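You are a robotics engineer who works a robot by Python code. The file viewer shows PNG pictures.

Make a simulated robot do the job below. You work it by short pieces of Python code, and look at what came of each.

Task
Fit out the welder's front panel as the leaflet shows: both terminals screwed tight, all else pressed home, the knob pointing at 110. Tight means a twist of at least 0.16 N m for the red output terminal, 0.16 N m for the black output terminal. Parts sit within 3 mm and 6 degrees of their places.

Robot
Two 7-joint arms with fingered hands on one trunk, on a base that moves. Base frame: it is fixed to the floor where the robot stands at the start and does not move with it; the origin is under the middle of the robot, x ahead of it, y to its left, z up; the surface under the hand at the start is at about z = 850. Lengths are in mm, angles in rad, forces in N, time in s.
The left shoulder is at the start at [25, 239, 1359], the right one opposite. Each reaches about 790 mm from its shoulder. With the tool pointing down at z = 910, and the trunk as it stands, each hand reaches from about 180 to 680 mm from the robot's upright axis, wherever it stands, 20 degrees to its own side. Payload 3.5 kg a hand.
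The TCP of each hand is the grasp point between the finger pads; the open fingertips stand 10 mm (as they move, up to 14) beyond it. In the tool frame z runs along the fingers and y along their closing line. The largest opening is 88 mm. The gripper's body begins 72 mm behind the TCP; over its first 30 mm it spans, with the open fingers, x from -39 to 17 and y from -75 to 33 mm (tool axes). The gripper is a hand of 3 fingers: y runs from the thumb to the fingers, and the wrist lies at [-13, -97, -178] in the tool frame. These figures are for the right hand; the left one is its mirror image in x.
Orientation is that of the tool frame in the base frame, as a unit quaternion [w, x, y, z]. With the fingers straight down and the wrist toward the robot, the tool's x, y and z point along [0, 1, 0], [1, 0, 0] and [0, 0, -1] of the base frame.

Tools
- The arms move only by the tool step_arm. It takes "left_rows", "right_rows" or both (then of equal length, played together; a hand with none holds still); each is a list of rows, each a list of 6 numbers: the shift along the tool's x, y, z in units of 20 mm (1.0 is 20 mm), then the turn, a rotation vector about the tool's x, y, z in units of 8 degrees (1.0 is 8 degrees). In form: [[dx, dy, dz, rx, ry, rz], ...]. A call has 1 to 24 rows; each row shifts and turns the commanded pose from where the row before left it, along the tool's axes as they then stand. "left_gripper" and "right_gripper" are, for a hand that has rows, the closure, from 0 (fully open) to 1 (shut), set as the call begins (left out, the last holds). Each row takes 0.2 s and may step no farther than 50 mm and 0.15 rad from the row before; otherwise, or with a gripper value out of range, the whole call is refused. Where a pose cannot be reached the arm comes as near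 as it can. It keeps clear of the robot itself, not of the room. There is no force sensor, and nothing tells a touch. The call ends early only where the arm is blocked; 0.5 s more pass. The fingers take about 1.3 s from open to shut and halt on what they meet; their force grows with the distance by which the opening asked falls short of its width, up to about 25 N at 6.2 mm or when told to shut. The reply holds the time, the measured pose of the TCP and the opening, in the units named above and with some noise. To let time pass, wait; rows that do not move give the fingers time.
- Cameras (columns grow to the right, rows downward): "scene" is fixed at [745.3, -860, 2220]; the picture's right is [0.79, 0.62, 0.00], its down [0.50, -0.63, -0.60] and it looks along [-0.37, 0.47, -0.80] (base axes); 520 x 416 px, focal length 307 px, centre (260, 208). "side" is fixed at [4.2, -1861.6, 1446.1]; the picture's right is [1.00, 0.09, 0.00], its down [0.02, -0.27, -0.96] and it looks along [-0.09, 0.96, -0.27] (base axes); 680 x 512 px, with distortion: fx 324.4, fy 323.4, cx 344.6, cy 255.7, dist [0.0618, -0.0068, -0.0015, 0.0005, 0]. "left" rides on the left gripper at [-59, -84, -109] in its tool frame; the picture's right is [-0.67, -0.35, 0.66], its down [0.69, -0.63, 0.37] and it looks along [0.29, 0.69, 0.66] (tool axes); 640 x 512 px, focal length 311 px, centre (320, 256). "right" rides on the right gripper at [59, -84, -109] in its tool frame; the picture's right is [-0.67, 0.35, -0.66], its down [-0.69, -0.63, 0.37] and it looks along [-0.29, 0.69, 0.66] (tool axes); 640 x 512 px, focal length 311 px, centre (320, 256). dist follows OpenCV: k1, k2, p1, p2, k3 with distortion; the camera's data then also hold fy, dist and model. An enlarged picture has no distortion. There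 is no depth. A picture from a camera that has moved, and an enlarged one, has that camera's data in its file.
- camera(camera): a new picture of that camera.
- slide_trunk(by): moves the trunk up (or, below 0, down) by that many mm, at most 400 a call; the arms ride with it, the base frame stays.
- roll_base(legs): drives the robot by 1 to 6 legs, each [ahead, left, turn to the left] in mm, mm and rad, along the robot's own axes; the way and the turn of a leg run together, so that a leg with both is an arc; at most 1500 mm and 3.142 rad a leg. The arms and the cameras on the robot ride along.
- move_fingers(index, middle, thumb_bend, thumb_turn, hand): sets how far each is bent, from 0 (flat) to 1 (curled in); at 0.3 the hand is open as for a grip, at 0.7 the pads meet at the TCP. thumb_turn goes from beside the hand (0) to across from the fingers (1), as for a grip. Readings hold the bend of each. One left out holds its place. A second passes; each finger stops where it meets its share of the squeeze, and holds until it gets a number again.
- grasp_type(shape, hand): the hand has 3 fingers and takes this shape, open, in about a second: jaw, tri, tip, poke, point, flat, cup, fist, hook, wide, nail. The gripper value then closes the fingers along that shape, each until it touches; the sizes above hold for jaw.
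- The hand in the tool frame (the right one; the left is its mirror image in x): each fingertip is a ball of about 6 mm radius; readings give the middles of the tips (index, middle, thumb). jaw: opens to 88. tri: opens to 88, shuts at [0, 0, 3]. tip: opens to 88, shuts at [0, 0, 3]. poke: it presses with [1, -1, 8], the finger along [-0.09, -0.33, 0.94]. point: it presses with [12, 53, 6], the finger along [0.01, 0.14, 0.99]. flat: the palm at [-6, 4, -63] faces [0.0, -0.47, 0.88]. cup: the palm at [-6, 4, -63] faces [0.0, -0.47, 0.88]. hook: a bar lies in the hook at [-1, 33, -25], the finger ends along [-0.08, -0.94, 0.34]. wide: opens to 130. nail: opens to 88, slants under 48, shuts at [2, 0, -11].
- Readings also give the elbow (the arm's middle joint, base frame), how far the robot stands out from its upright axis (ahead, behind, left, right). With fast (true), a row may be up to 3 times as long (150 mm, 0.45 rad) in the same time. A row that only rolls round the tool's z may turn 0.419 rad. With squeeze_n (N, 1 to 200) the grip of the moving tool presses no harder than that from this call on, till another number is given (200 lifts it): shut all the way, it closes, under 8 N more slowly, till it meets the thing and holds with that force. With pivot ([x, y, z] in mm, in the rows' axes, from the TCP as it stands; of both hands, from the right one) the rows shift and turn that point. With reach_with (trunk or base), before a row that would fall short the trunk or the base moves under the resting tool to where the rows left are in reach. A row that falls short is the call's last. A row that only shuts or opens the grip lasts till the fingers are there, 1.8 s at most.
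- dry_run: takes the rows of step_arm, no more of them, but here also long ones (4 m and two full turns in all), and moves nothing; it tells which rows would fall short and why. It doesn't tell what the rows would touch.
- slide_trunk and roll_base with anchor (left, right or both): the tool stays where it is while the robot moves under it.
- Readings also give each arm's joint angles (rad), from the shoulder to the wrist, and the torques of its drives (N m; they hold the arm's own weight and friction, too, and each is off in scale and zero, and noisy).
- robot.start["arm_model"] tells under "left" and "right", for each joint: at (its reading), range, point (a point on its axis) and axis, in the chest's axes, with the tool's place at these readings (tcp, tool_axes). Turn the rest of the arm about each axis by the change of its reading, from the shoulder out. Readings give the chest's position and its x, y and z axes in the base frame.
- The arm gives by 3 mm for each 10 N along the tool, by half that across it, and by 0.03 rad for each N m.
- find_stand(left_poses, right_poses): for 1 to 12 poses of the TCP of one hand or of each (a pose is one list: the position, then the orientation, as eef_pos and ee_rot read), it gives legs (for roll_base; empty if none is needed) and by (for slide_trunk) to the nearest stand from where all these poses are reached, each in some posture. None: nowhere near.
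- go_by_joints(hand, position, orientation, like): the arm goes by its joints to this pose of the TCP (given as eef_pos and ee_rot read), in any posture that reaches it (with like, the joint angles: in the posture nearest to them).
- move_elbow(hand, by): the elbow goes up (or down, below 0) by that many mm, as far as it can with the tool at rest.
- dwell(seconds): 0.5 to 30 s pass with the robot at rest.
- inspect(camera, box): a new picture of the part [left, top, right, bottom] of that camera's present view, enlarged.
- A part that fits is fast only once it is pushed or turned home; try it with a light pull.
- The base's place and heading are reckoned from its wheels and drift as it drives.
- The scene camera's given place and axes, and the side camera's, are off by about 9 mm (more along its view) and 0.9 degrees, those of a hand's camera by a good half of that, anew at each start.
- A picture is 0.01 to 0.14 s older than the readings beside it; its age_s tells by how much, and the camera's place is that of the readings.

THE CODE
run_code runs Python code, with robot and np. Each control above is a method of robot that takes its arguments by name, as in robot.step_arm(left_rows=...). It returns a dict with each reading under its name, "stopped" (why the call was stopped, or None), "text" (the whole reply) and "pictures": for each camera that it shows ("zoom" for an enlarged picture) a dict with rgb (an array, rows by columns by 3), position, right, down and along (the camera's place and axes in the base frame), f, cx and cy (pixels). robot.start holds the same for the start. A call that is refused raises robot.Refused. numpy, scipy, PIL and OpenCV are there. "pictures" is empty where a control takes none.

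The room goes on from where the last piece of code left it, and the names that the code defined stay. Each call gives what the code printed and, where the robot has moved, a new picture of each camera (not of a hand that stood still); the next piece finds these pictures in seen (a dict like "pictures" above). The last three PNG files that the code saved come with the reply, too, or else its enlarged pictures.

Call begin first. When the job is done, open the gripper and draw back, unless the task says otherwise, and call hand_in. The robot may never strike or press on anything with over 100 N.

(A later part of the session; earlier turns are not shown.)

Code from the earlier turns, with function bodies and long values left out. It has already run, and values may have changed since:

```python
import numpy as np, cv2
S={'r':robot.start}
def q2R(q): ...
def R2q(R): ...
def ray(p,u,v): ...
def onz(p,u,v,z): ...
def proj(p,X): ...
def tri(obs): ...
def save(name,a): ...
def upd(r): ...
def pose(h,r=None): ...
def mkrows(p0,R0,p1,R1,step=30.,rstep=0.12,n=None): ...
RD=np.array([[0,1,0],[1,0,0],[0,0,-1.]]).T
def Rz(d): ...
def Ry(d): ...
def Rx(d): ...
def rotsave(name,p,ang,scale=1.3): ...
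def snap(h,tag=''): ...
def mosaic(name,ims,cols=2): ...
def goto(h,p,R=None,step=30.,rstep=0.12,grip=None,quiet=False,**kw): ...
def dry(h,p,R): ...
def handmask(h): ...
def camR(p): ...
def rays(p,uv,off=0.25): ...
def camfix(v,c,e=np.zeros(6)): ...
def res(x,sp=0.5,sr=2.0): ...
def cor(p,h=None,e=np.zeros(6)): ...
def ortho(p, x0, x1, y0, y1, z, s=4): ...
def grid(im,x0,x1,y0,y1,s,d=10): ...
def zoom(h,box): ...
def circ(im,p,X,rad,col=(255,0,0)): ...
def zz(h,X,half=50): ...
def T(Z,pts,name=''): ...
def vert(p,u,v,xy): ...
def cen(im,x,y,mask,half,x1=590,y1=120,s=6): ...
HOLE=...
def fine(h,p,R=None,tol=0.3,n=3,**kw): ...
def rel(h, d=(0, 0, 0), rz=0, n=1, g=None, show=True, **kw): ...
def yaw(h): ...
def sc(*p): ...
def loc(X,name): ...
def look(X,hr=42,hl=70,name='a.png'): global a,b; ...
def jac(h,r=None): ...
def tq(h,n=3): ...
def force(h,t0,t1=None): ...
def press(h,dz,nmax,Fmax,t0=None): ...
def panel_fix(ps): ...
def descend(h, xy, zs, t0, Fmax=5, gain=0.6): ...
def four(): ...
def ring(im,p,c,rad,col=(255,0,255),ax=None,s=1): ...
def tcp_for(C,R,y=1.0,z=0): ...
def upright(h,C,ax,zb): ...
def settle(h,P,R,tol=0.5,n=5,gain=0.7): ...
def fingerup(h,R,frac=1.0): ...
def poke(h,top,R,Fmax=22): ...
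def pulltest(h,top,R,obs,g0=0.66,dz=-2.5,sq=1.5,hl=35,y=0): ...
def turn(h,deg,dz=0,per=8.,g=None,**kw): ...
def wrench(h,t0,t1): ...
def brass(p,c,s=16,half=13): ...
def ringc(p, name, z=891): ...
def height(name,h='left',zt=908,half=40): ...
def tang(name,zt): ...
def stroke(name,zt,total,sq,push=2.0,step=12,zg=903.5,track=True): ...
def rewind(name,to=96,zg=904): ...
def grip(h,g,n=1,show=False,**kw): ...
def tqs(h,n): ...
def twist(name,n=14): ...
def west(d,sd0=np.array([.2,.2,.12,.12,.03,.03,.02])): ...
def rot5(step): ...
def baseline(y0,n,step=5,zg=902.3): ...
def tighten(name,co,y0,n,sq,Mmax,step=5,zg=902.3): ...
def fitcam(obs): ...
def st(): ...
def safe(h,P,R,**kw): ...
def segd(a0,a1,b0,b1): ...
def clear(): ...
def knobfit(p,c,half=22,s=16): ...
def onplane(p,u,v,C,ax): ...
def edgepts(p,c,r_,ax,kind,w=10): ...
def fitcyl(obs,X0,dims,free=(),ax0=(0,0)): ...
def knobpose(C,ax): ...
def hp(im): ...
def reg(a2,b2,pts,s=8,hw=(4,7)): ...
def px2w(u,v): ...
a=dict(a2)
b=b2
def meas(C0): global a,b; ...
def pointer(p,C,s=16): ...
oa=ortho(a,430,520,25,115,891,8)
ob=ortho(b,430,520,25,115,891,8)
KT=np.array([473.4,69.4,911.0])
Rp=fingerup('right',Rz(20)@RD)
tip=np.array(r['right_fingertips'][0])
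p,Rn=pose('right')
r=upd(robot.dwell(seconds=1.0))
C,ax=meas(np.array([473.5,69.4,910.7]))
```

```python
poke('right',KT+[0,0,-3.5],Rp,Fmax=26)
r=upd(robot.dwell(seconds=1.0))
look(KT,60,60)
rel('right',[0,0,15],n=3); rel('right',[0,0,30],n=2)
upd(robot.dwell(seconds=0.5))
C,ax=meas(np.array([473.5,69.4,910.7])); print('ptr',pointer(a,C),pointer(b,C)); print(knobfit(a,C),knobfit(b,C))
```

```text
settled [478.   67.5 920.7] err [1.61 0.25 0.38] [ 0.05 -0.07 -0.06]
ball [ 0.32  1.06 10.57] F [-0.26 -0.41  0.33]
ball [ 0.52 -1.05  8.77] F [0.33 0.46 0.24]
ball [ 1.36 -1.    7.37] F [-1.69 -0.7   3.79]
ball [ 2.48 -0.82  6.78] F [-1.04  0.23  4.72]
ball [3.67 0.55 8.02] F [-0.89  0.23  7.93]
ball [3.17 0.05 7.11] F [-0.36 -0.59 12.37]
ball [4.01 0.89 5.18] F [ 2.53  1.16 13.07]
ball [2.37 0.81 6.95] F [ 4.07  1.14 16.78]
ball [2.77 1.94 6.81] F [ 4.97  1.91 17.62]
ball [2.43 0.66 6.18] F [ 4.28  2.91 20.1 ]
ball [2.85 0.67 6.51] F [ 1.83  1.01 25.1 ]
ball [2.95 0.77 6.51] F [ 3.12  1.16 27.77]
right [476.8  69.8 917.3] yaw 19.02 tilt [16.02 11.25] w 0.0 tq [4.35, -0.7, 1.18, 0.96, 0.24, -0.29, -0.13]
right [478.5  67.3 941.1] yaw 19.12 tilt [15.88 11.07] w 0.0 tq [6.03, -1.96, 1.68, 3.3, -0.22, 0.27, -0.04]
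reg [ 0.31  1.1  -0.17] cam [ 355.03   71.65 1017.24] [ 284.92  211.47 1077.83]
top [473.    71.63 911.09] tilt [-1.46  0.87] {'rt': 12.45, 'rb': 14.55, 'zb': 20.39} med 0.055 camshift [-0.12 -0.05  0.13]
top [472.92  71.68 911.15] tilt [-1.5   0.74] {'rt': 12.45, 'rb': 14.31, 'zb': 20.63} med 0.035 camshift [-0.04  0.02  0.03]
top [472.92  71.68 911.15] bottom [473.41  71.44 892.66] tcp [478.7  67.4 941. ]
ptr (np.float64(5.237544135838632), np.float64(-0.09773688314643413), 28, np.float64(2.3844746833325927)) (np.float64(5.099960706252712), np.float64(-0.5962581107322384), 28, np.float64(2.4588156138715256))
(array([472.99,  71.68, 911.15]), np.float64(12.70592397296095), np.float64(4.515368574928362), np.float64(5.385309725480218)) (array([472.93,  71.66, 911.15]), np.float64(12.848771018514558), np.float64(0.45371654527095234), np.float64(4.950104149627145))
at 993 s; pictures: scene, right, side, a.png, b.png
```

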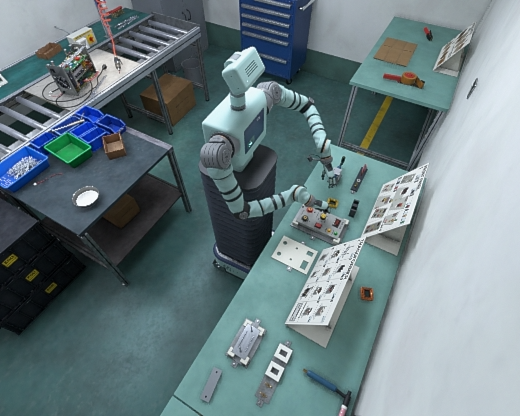

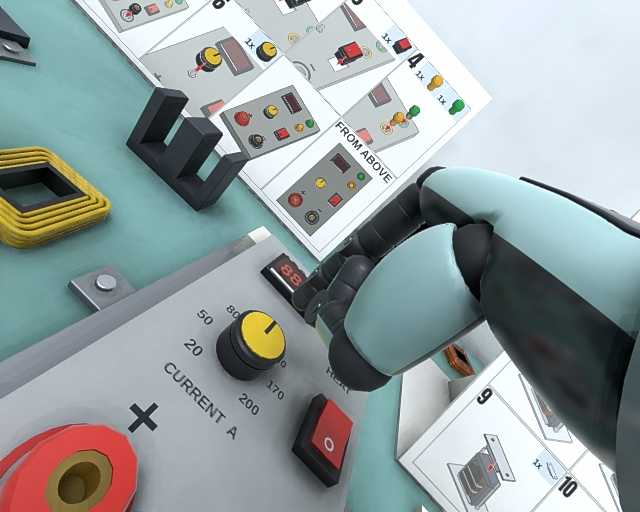

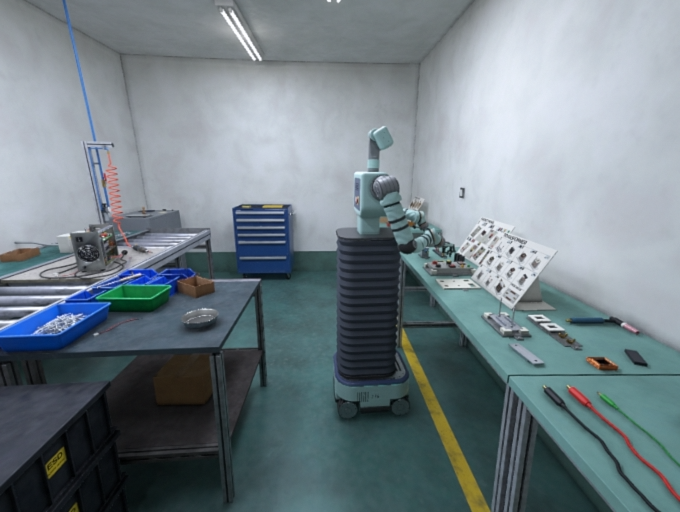

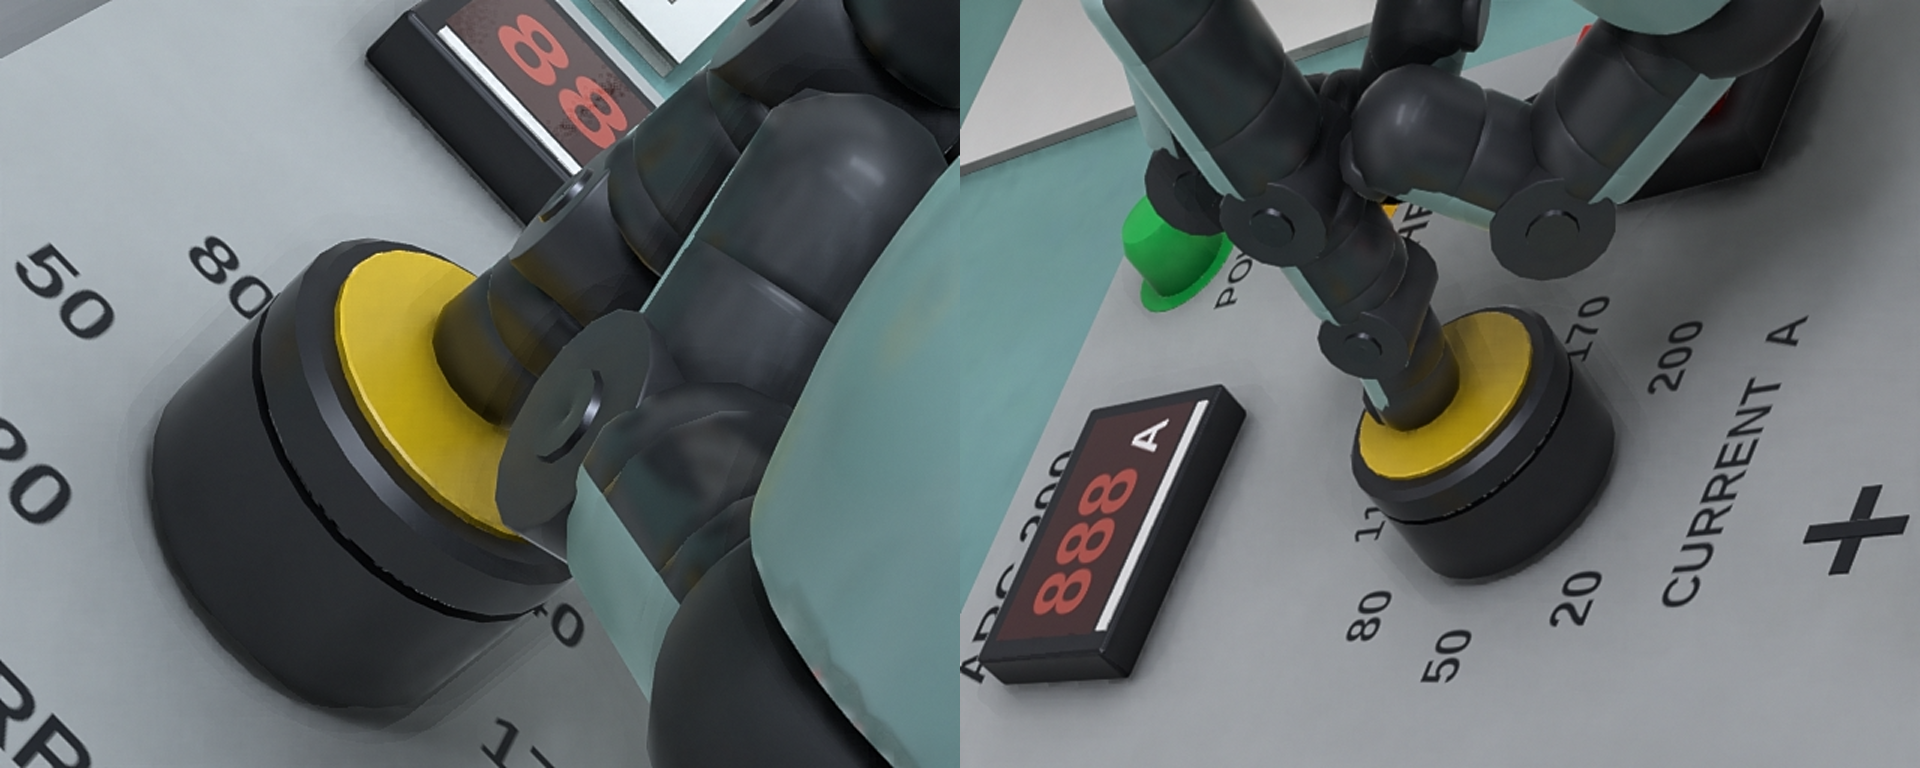

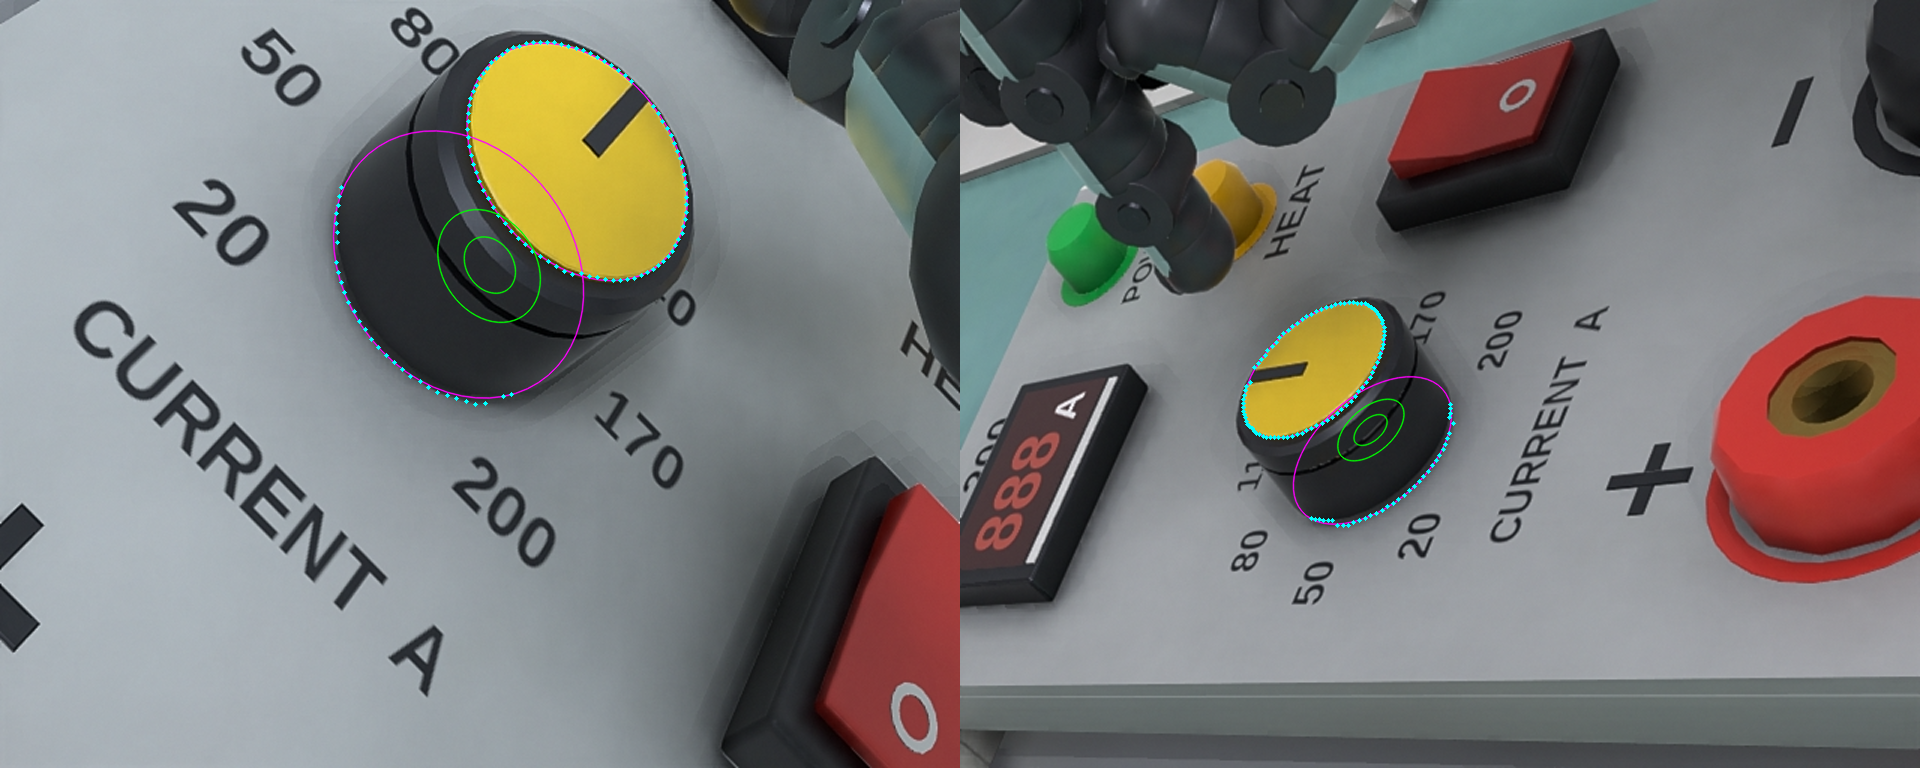

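```python
KT=np.array([473.0,71.0,911.1])
rel('right',[0,0,20],n=2)
R1=Rz(20)@RD
pulltest('right',KT,R1,'left',g0=0.5,dz=-2.5,sq=2,hl=55)
```

```text
right [476.3  67.8 960.7] yaw 19.12 tilt [15.88 11.07] w 0.0 tq [6.18, -1.74, 2.04, 3.33, -0.14, 0.19, -0.06]
settled [472.4  70.1 908.3] err [-0.6 -0.9 -0.3] [ 0.    0.   -0.21]
25.9 [[6.7, 19.4, 3.6], [-7.2, 20.4, 2.9], [0.8, -19.5, 2.9]]
right [472.8  70.8 908.5] yaw 19.79 tilt [-0.07 -0.09] w 25.8 tq [7.88, -0.93, 2.86, 3.4, -0.36, 0.24, -0.07]
right [472.8  71.2 910.5] yaw 19.79 tilt [-0.07 -0.09] w 25.9 tq [7.63, -1.11, 2.7, 4.02, -0.28, 0.16, -0.02]
right [472.8  69.6 909.3] yaw 19.79 tilt [0. 0.] w 25.9 tq [7.66, -1.73, 2.4, 3.24, -0.09, 0.2, -0.07]
right [471.2  70.8 958.5] yaw 19.79 tilt [-0.07 -0.09] w 42.3 tq [7.58, -1.37, 2.53, 2.98, -0.24, 0.02, -0.03]
at 1009 s; pictures: scene, right, side, b.png
```

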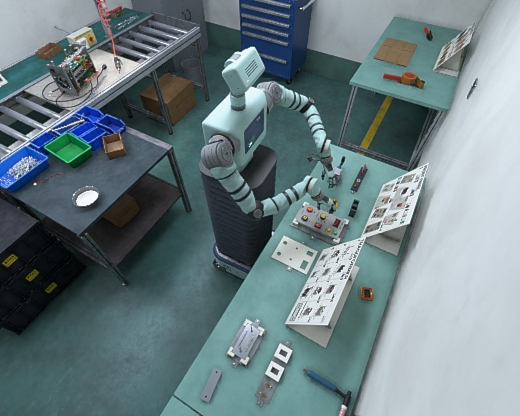

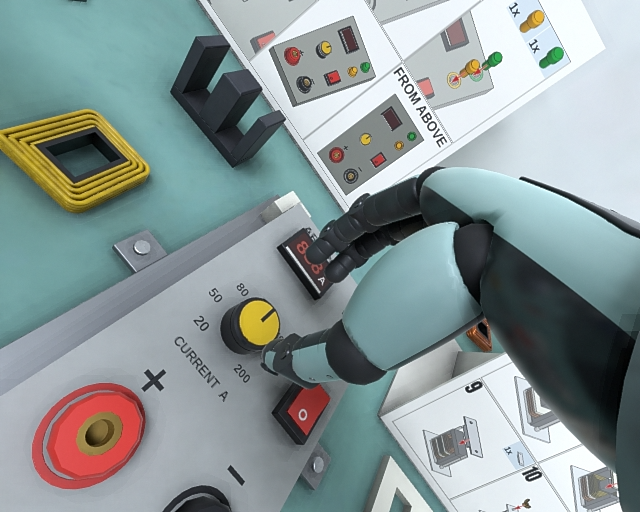

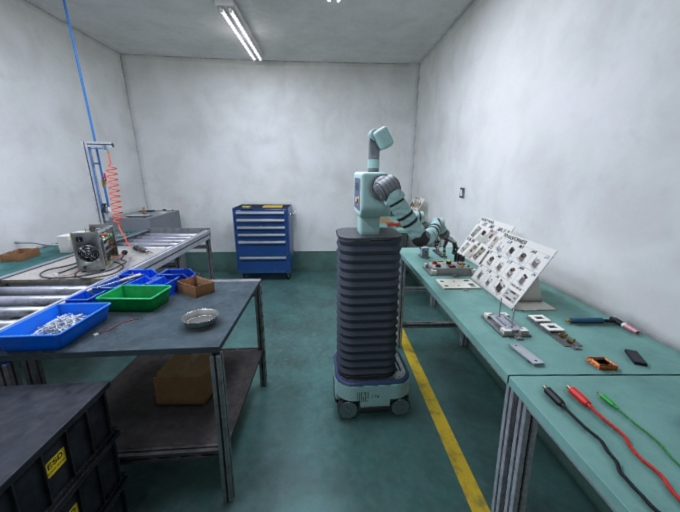

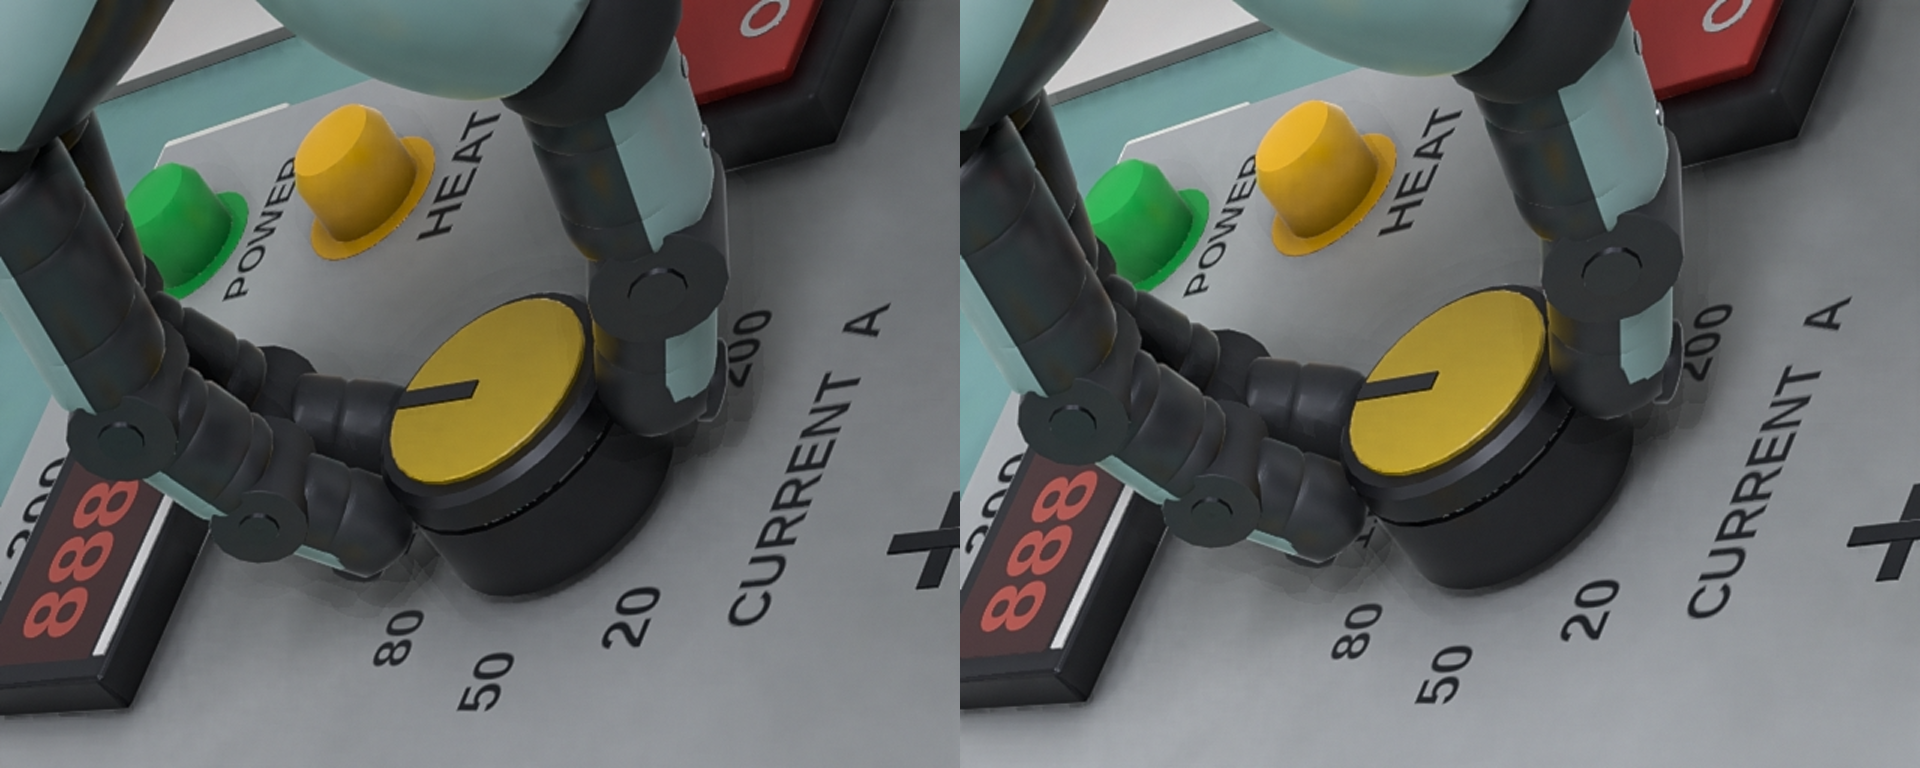

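```python
grip('right',0.0,n=3,squeeze_n=200)
safe('right',np.array([470,20,1040.]),Rz(20)@RD)
upd(robot.dwell(seconds=1.0))
C,ax=meas(np.array([473.0,71,911.])); print('ptr',pointer(a,C),pointer(b,C)); print(knobfit(a,C),knobfit(b,C))
pr=cor(snap('right'))
z1=zz('right',np.array([455,35,891.]),170)
o1=ortho(z1,330,590,-60,130,891,4)
print(HOLE)
mosaic('c.png',[o1])
mosaic('a.png',[cv2.resize(pr['rgb'],None,fx=2,fy=2,interpolation=cv2.INTER_CUBIC)])
```

```text
right at [ 471.3   18.9 1039.1] err [ 1.3 -1.1 -0.9] roterr [ 0.28 -0.2   0.2 ] w 82.9
   elbow [260.4, -269.4, 1116.9] q [0.552, 0.29, -0.672, 1.852, 0.771, -1.859, 1.309] chest [-11.2, -19.8, 1353.3]
reg [-0.19  1.84 -1.47] cam [ 373.13   39.21 1145.42] [ 284.92  211.27 1077.73]
top [472.42  71.37 911.12] tilt [-1.09  0.44] {'rt': 12.47, 'rb': 14.53, 'zb': 20.37} med 0.035 camshift [-0.08 -0.01  0.  ]
top [472.43  71.36 911.11] tilt [-1.14  0.52] {'rt': 12.46, 'rb': 14.57, 'zb': 20.36} med 0.032 camshift [-0.06 -0.01 -0.05]
top [472.43  71.36 911.11] bottom [472.8   71.19 892.62] tcp [ 471.6   19.3 1039.5]
ptr (np.float64(5.4152552831314935), np.float64(0.0032798099286648836), 28, np.float64(2.3017082915049065)) (np.float64(5.167750080386732), np.float64(-0.5896460834595271), 28, np.float64(2.4582555937277264))
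(array([472.52,  71.37, 911.11]), np.float64(12.629517980801829), np.float64(5.4657971938379175), np.float64(5.4874775800450895)) (array([472.35,  71.32, 911.11]), np.float64(12.95803980498214), np.float64(0.8727817780637998), np.float64(5.05264396853982))
{'disp': array([548.1 ,  81.25]), 'sw': array([479.1,   9.6]), 'red': array([392.42,  70.73]), 'blk': array([400.85,   7.32]), 'yel': array([538.6 ,  17.57]), 'grn': array([574.24,  22.32]), 'shaft': array([473.7,  69.4])}
at 1017 s; pictures: scene, right, side, b.png, c.png
```

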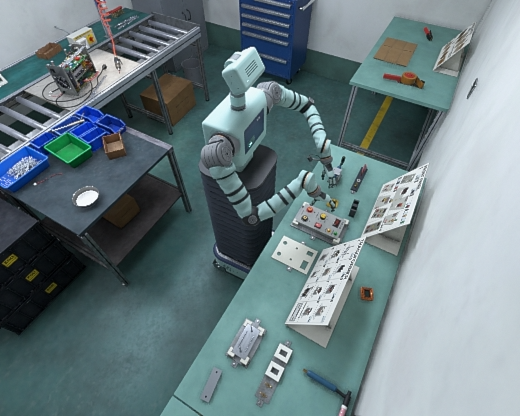

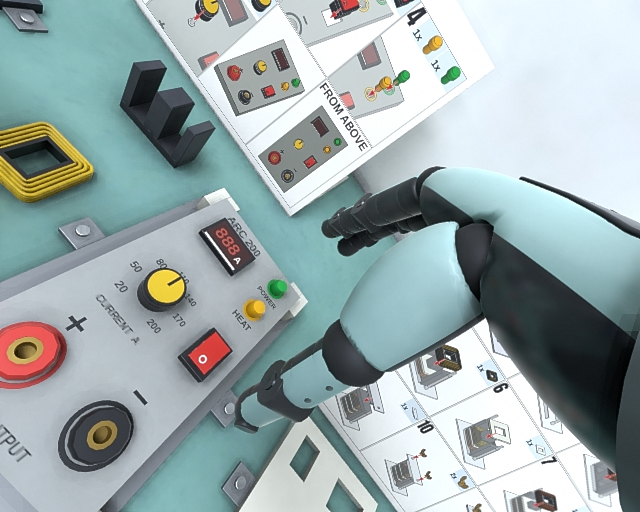

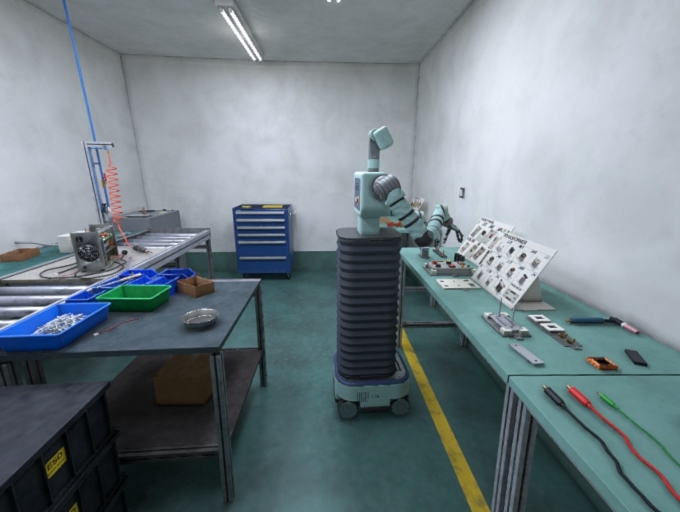

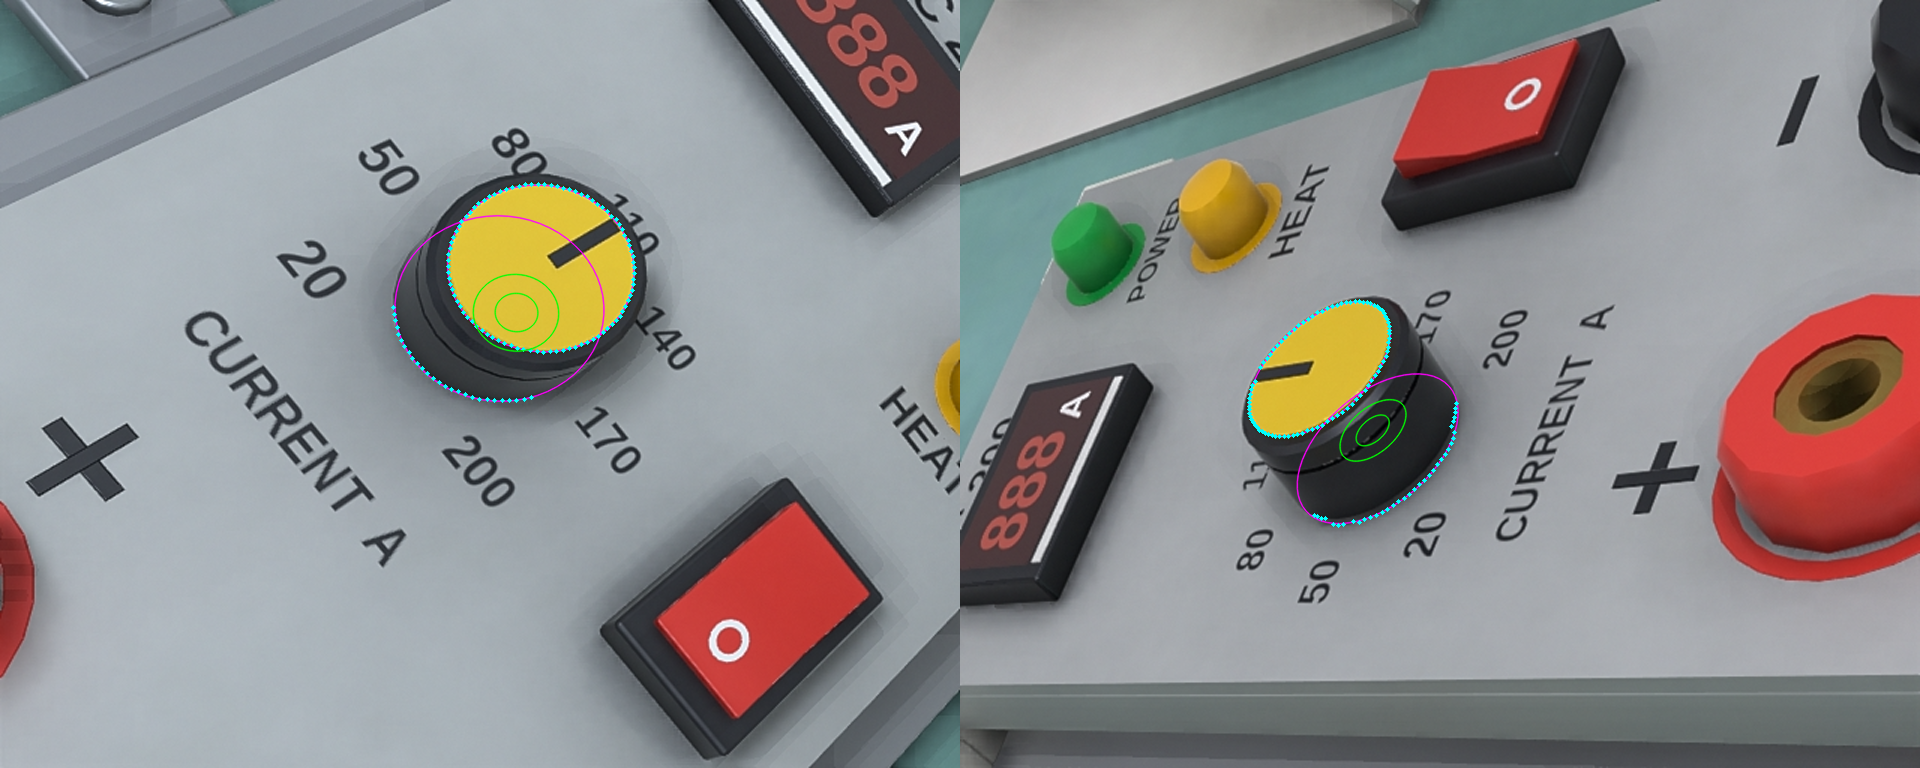

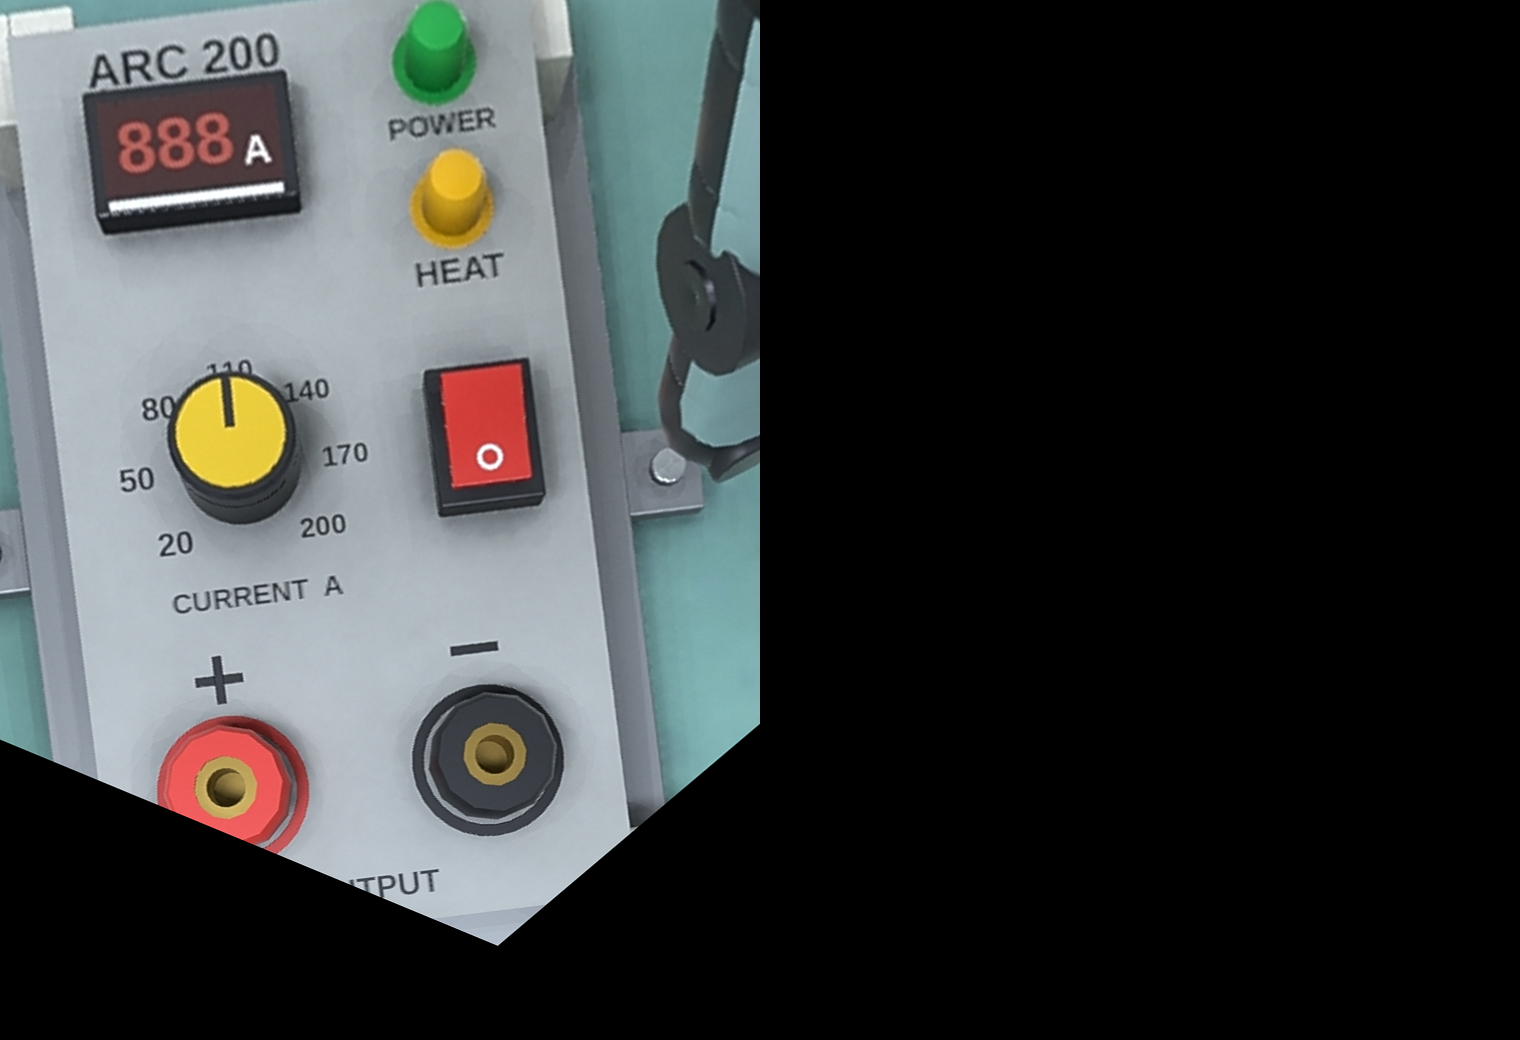

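```python
zl=zoom('right',[250,75,380,200])
zc=zoom('right',[190,170,330,330])
mosaic('c.png',[cv2.resize(zl['rgb'],None,fx=1.5,fy=1.5,interpolation=cv2.INTER_CUBIC),cv2.resize(zc['rgb'],None,fx=1.5,fy=1.5,interpolation=cv2.INTER_CUBIC)])
pl=snap('left')
mosaic('a.png',[cv2.resize(pl['rgb'],None,fx=1.5,fy=1.5,interpolation=cv2.INTER_CUBIC),cv2.resize(zz('left',np.array([395,45,898.]),90)['rgb'],None,fx=1.5,fy=1.5,interpolation=cv2.INTER_CUBIC)])
```

```text
at 1017 s; pictures: c.png, a.png
```

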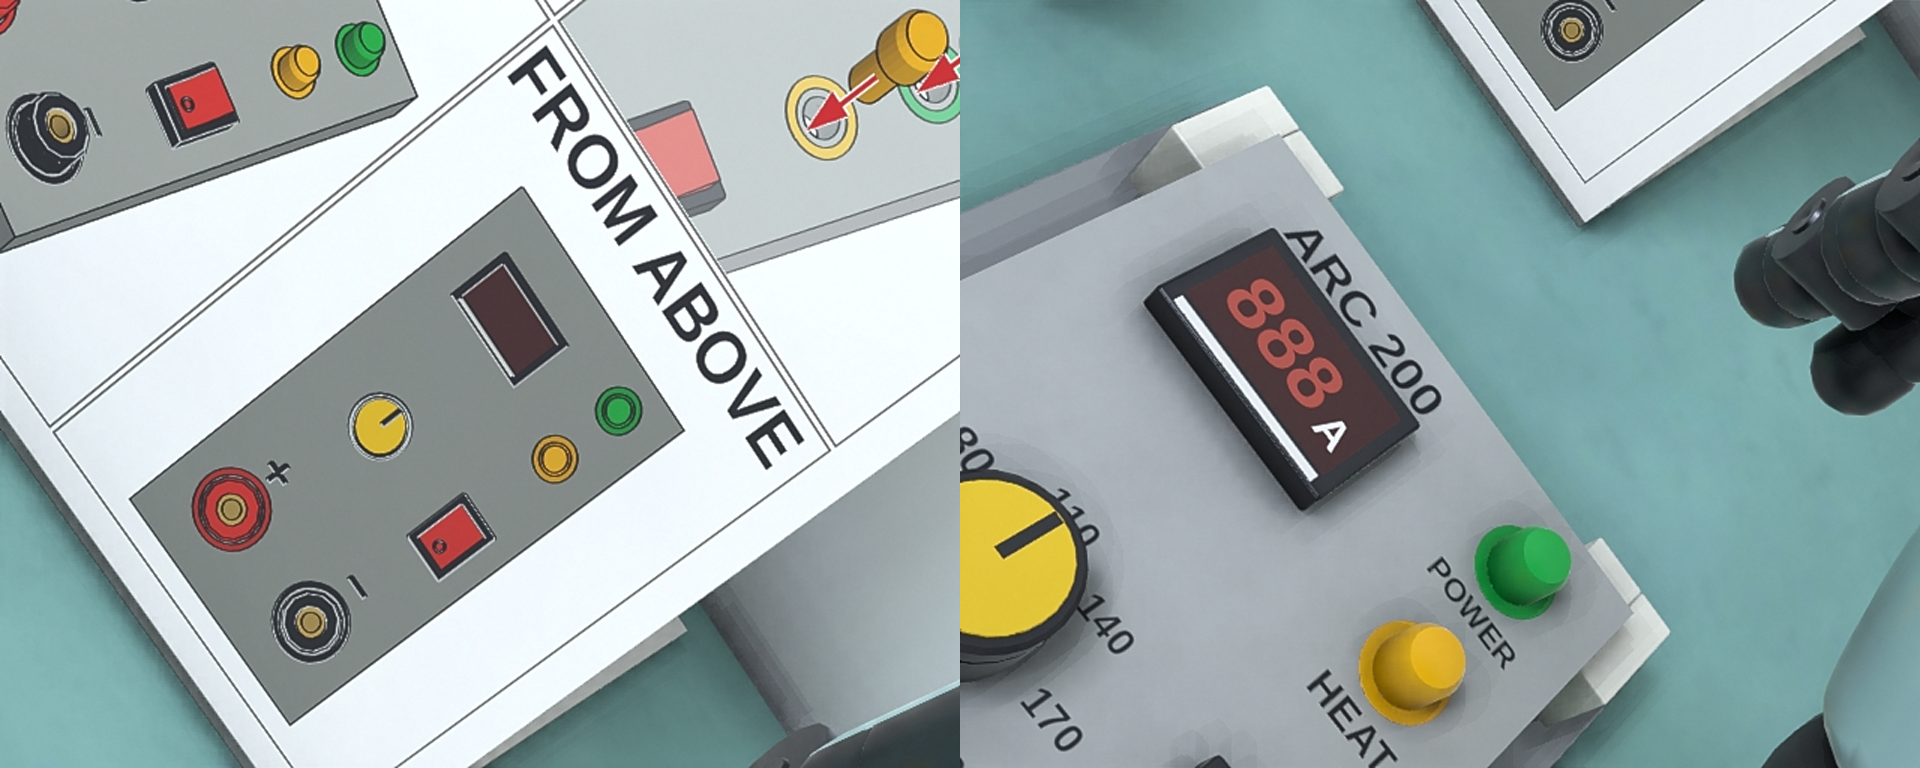

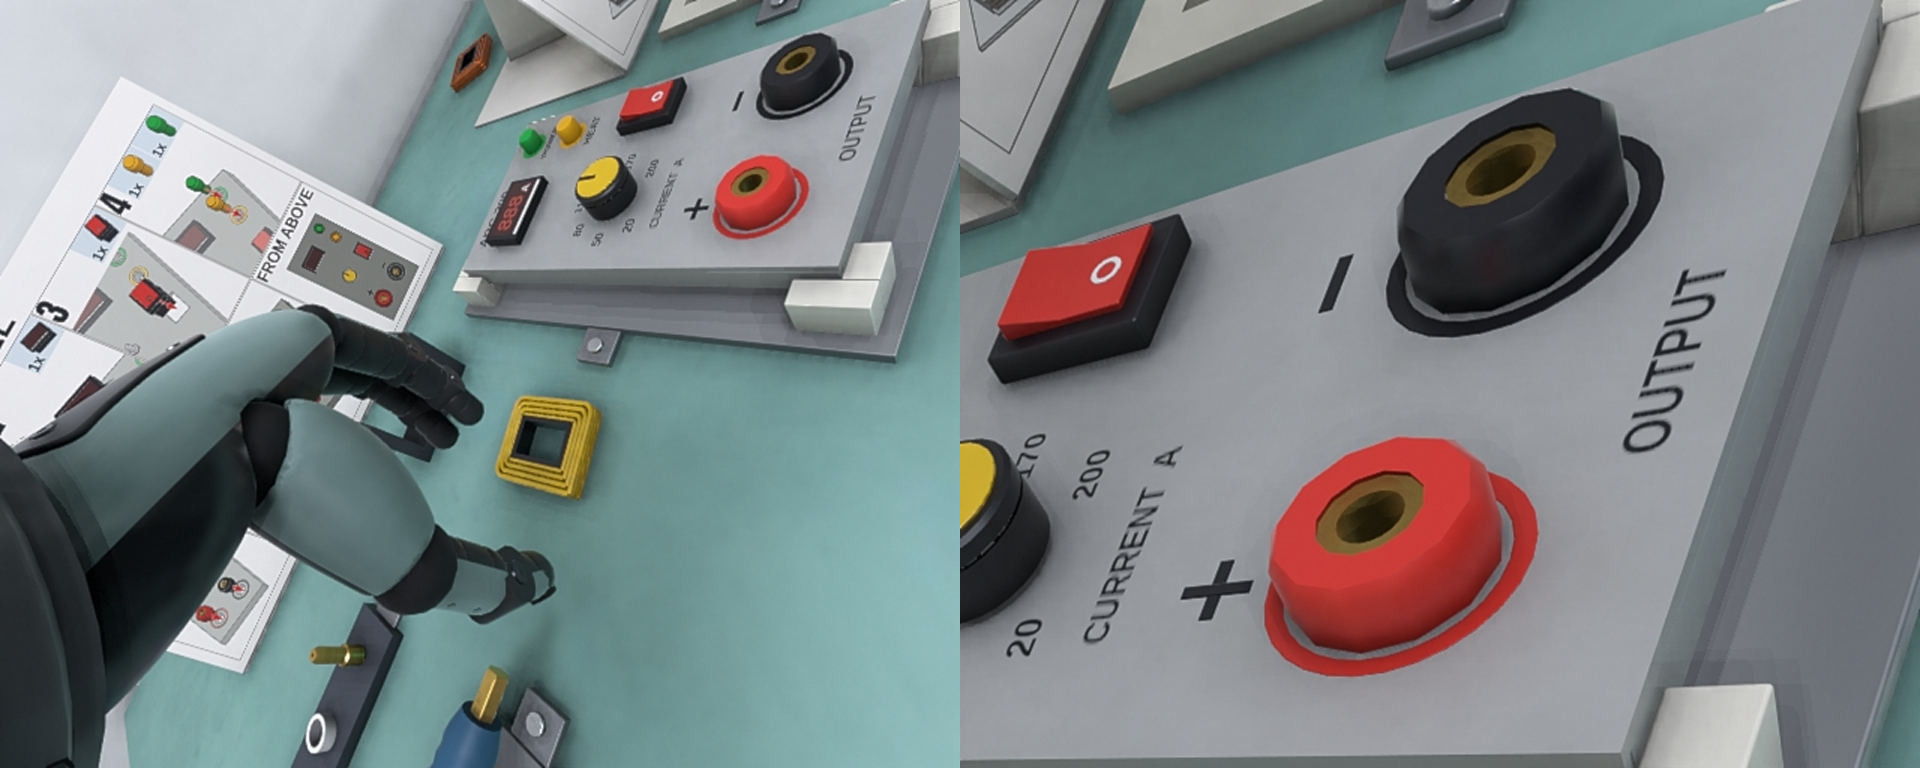

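```python
pL,RL=pose('left')
safe('left',pL+[0,0,70],RL)
grip('left',0.0,n=3,squeeze_n=200)
safe('left',pL+[-30,15,120],RL)
safe('right',np.array([420,-20,1090.]),Rz(20)@RD)
r=upd(robot.dwell(seconds=2.0))
print(r['left_eef_pos'],r['right_eef_pos'],r['left_width'],r['right_width'])
```

```text
left at [ 390.1  231.1 1034.1] err [-0.9  1.  -0.7] roterr [0. 0. 0.] w 51.7
   elbow [258.8, -266.1, 1116.0] q [0.552, 0.29, -0.672, 1.85, 0.771, -1.861, 1.309] chest [-11.2, -19.6, 1353.3]
left at [ 358.9  243.7 1085.1] err [-2.1 -1.4  0.3] roterr [-0.03 -0.16  0.16] w 81.3
   elbow [258.8, -266.1, 1116.0] q [0.552, 0.29, -0.672, 1.848, 0.771, -1.859, 1.309] chest [-11.3, -18.0, 1354.4]
right at [ 421.1  -21.4 1090.2] err [ 1.1 -1.4  0.2] roterr [ 0.31 -0.36  0.2 ] w 82.9
   elbow [233.4, -282.1, 1103.7] q [0.447, 0.295, -0.569, 2.175, 0.965, -2.236, 1.443] chest [-10.9, -18.3, 1354.6]
[359.4, 243.4, 1084.7] [421.1, -21.3, 1090.0] 81.3 82.9
at 1029 s; pictures: scene, right, left, side
```

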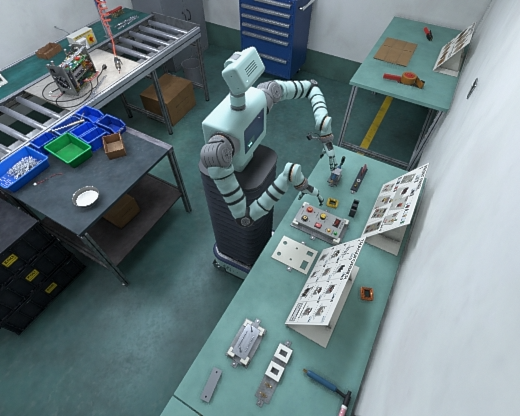

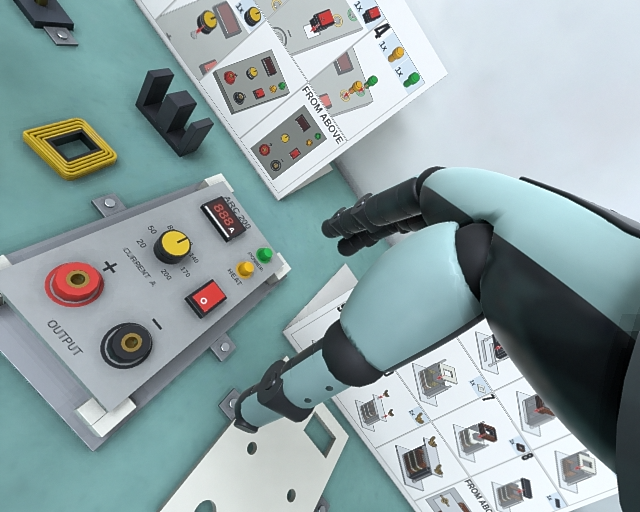

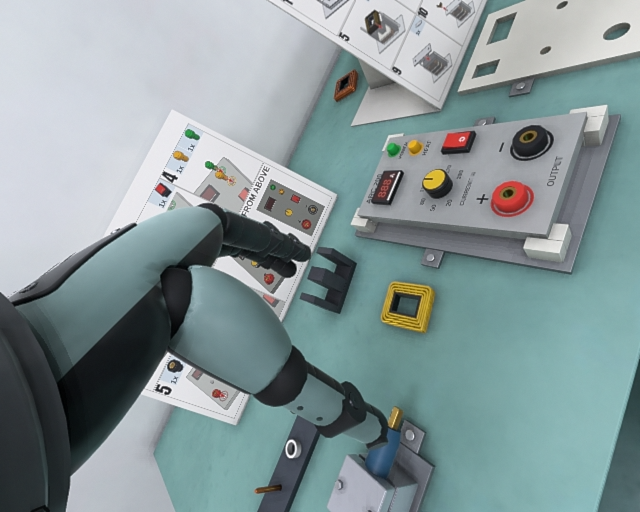

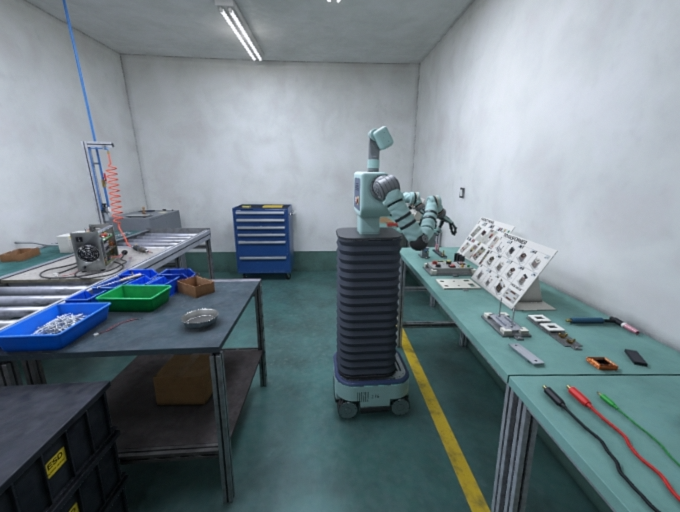

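Request:
hand_in()

```text
Handed in.
```

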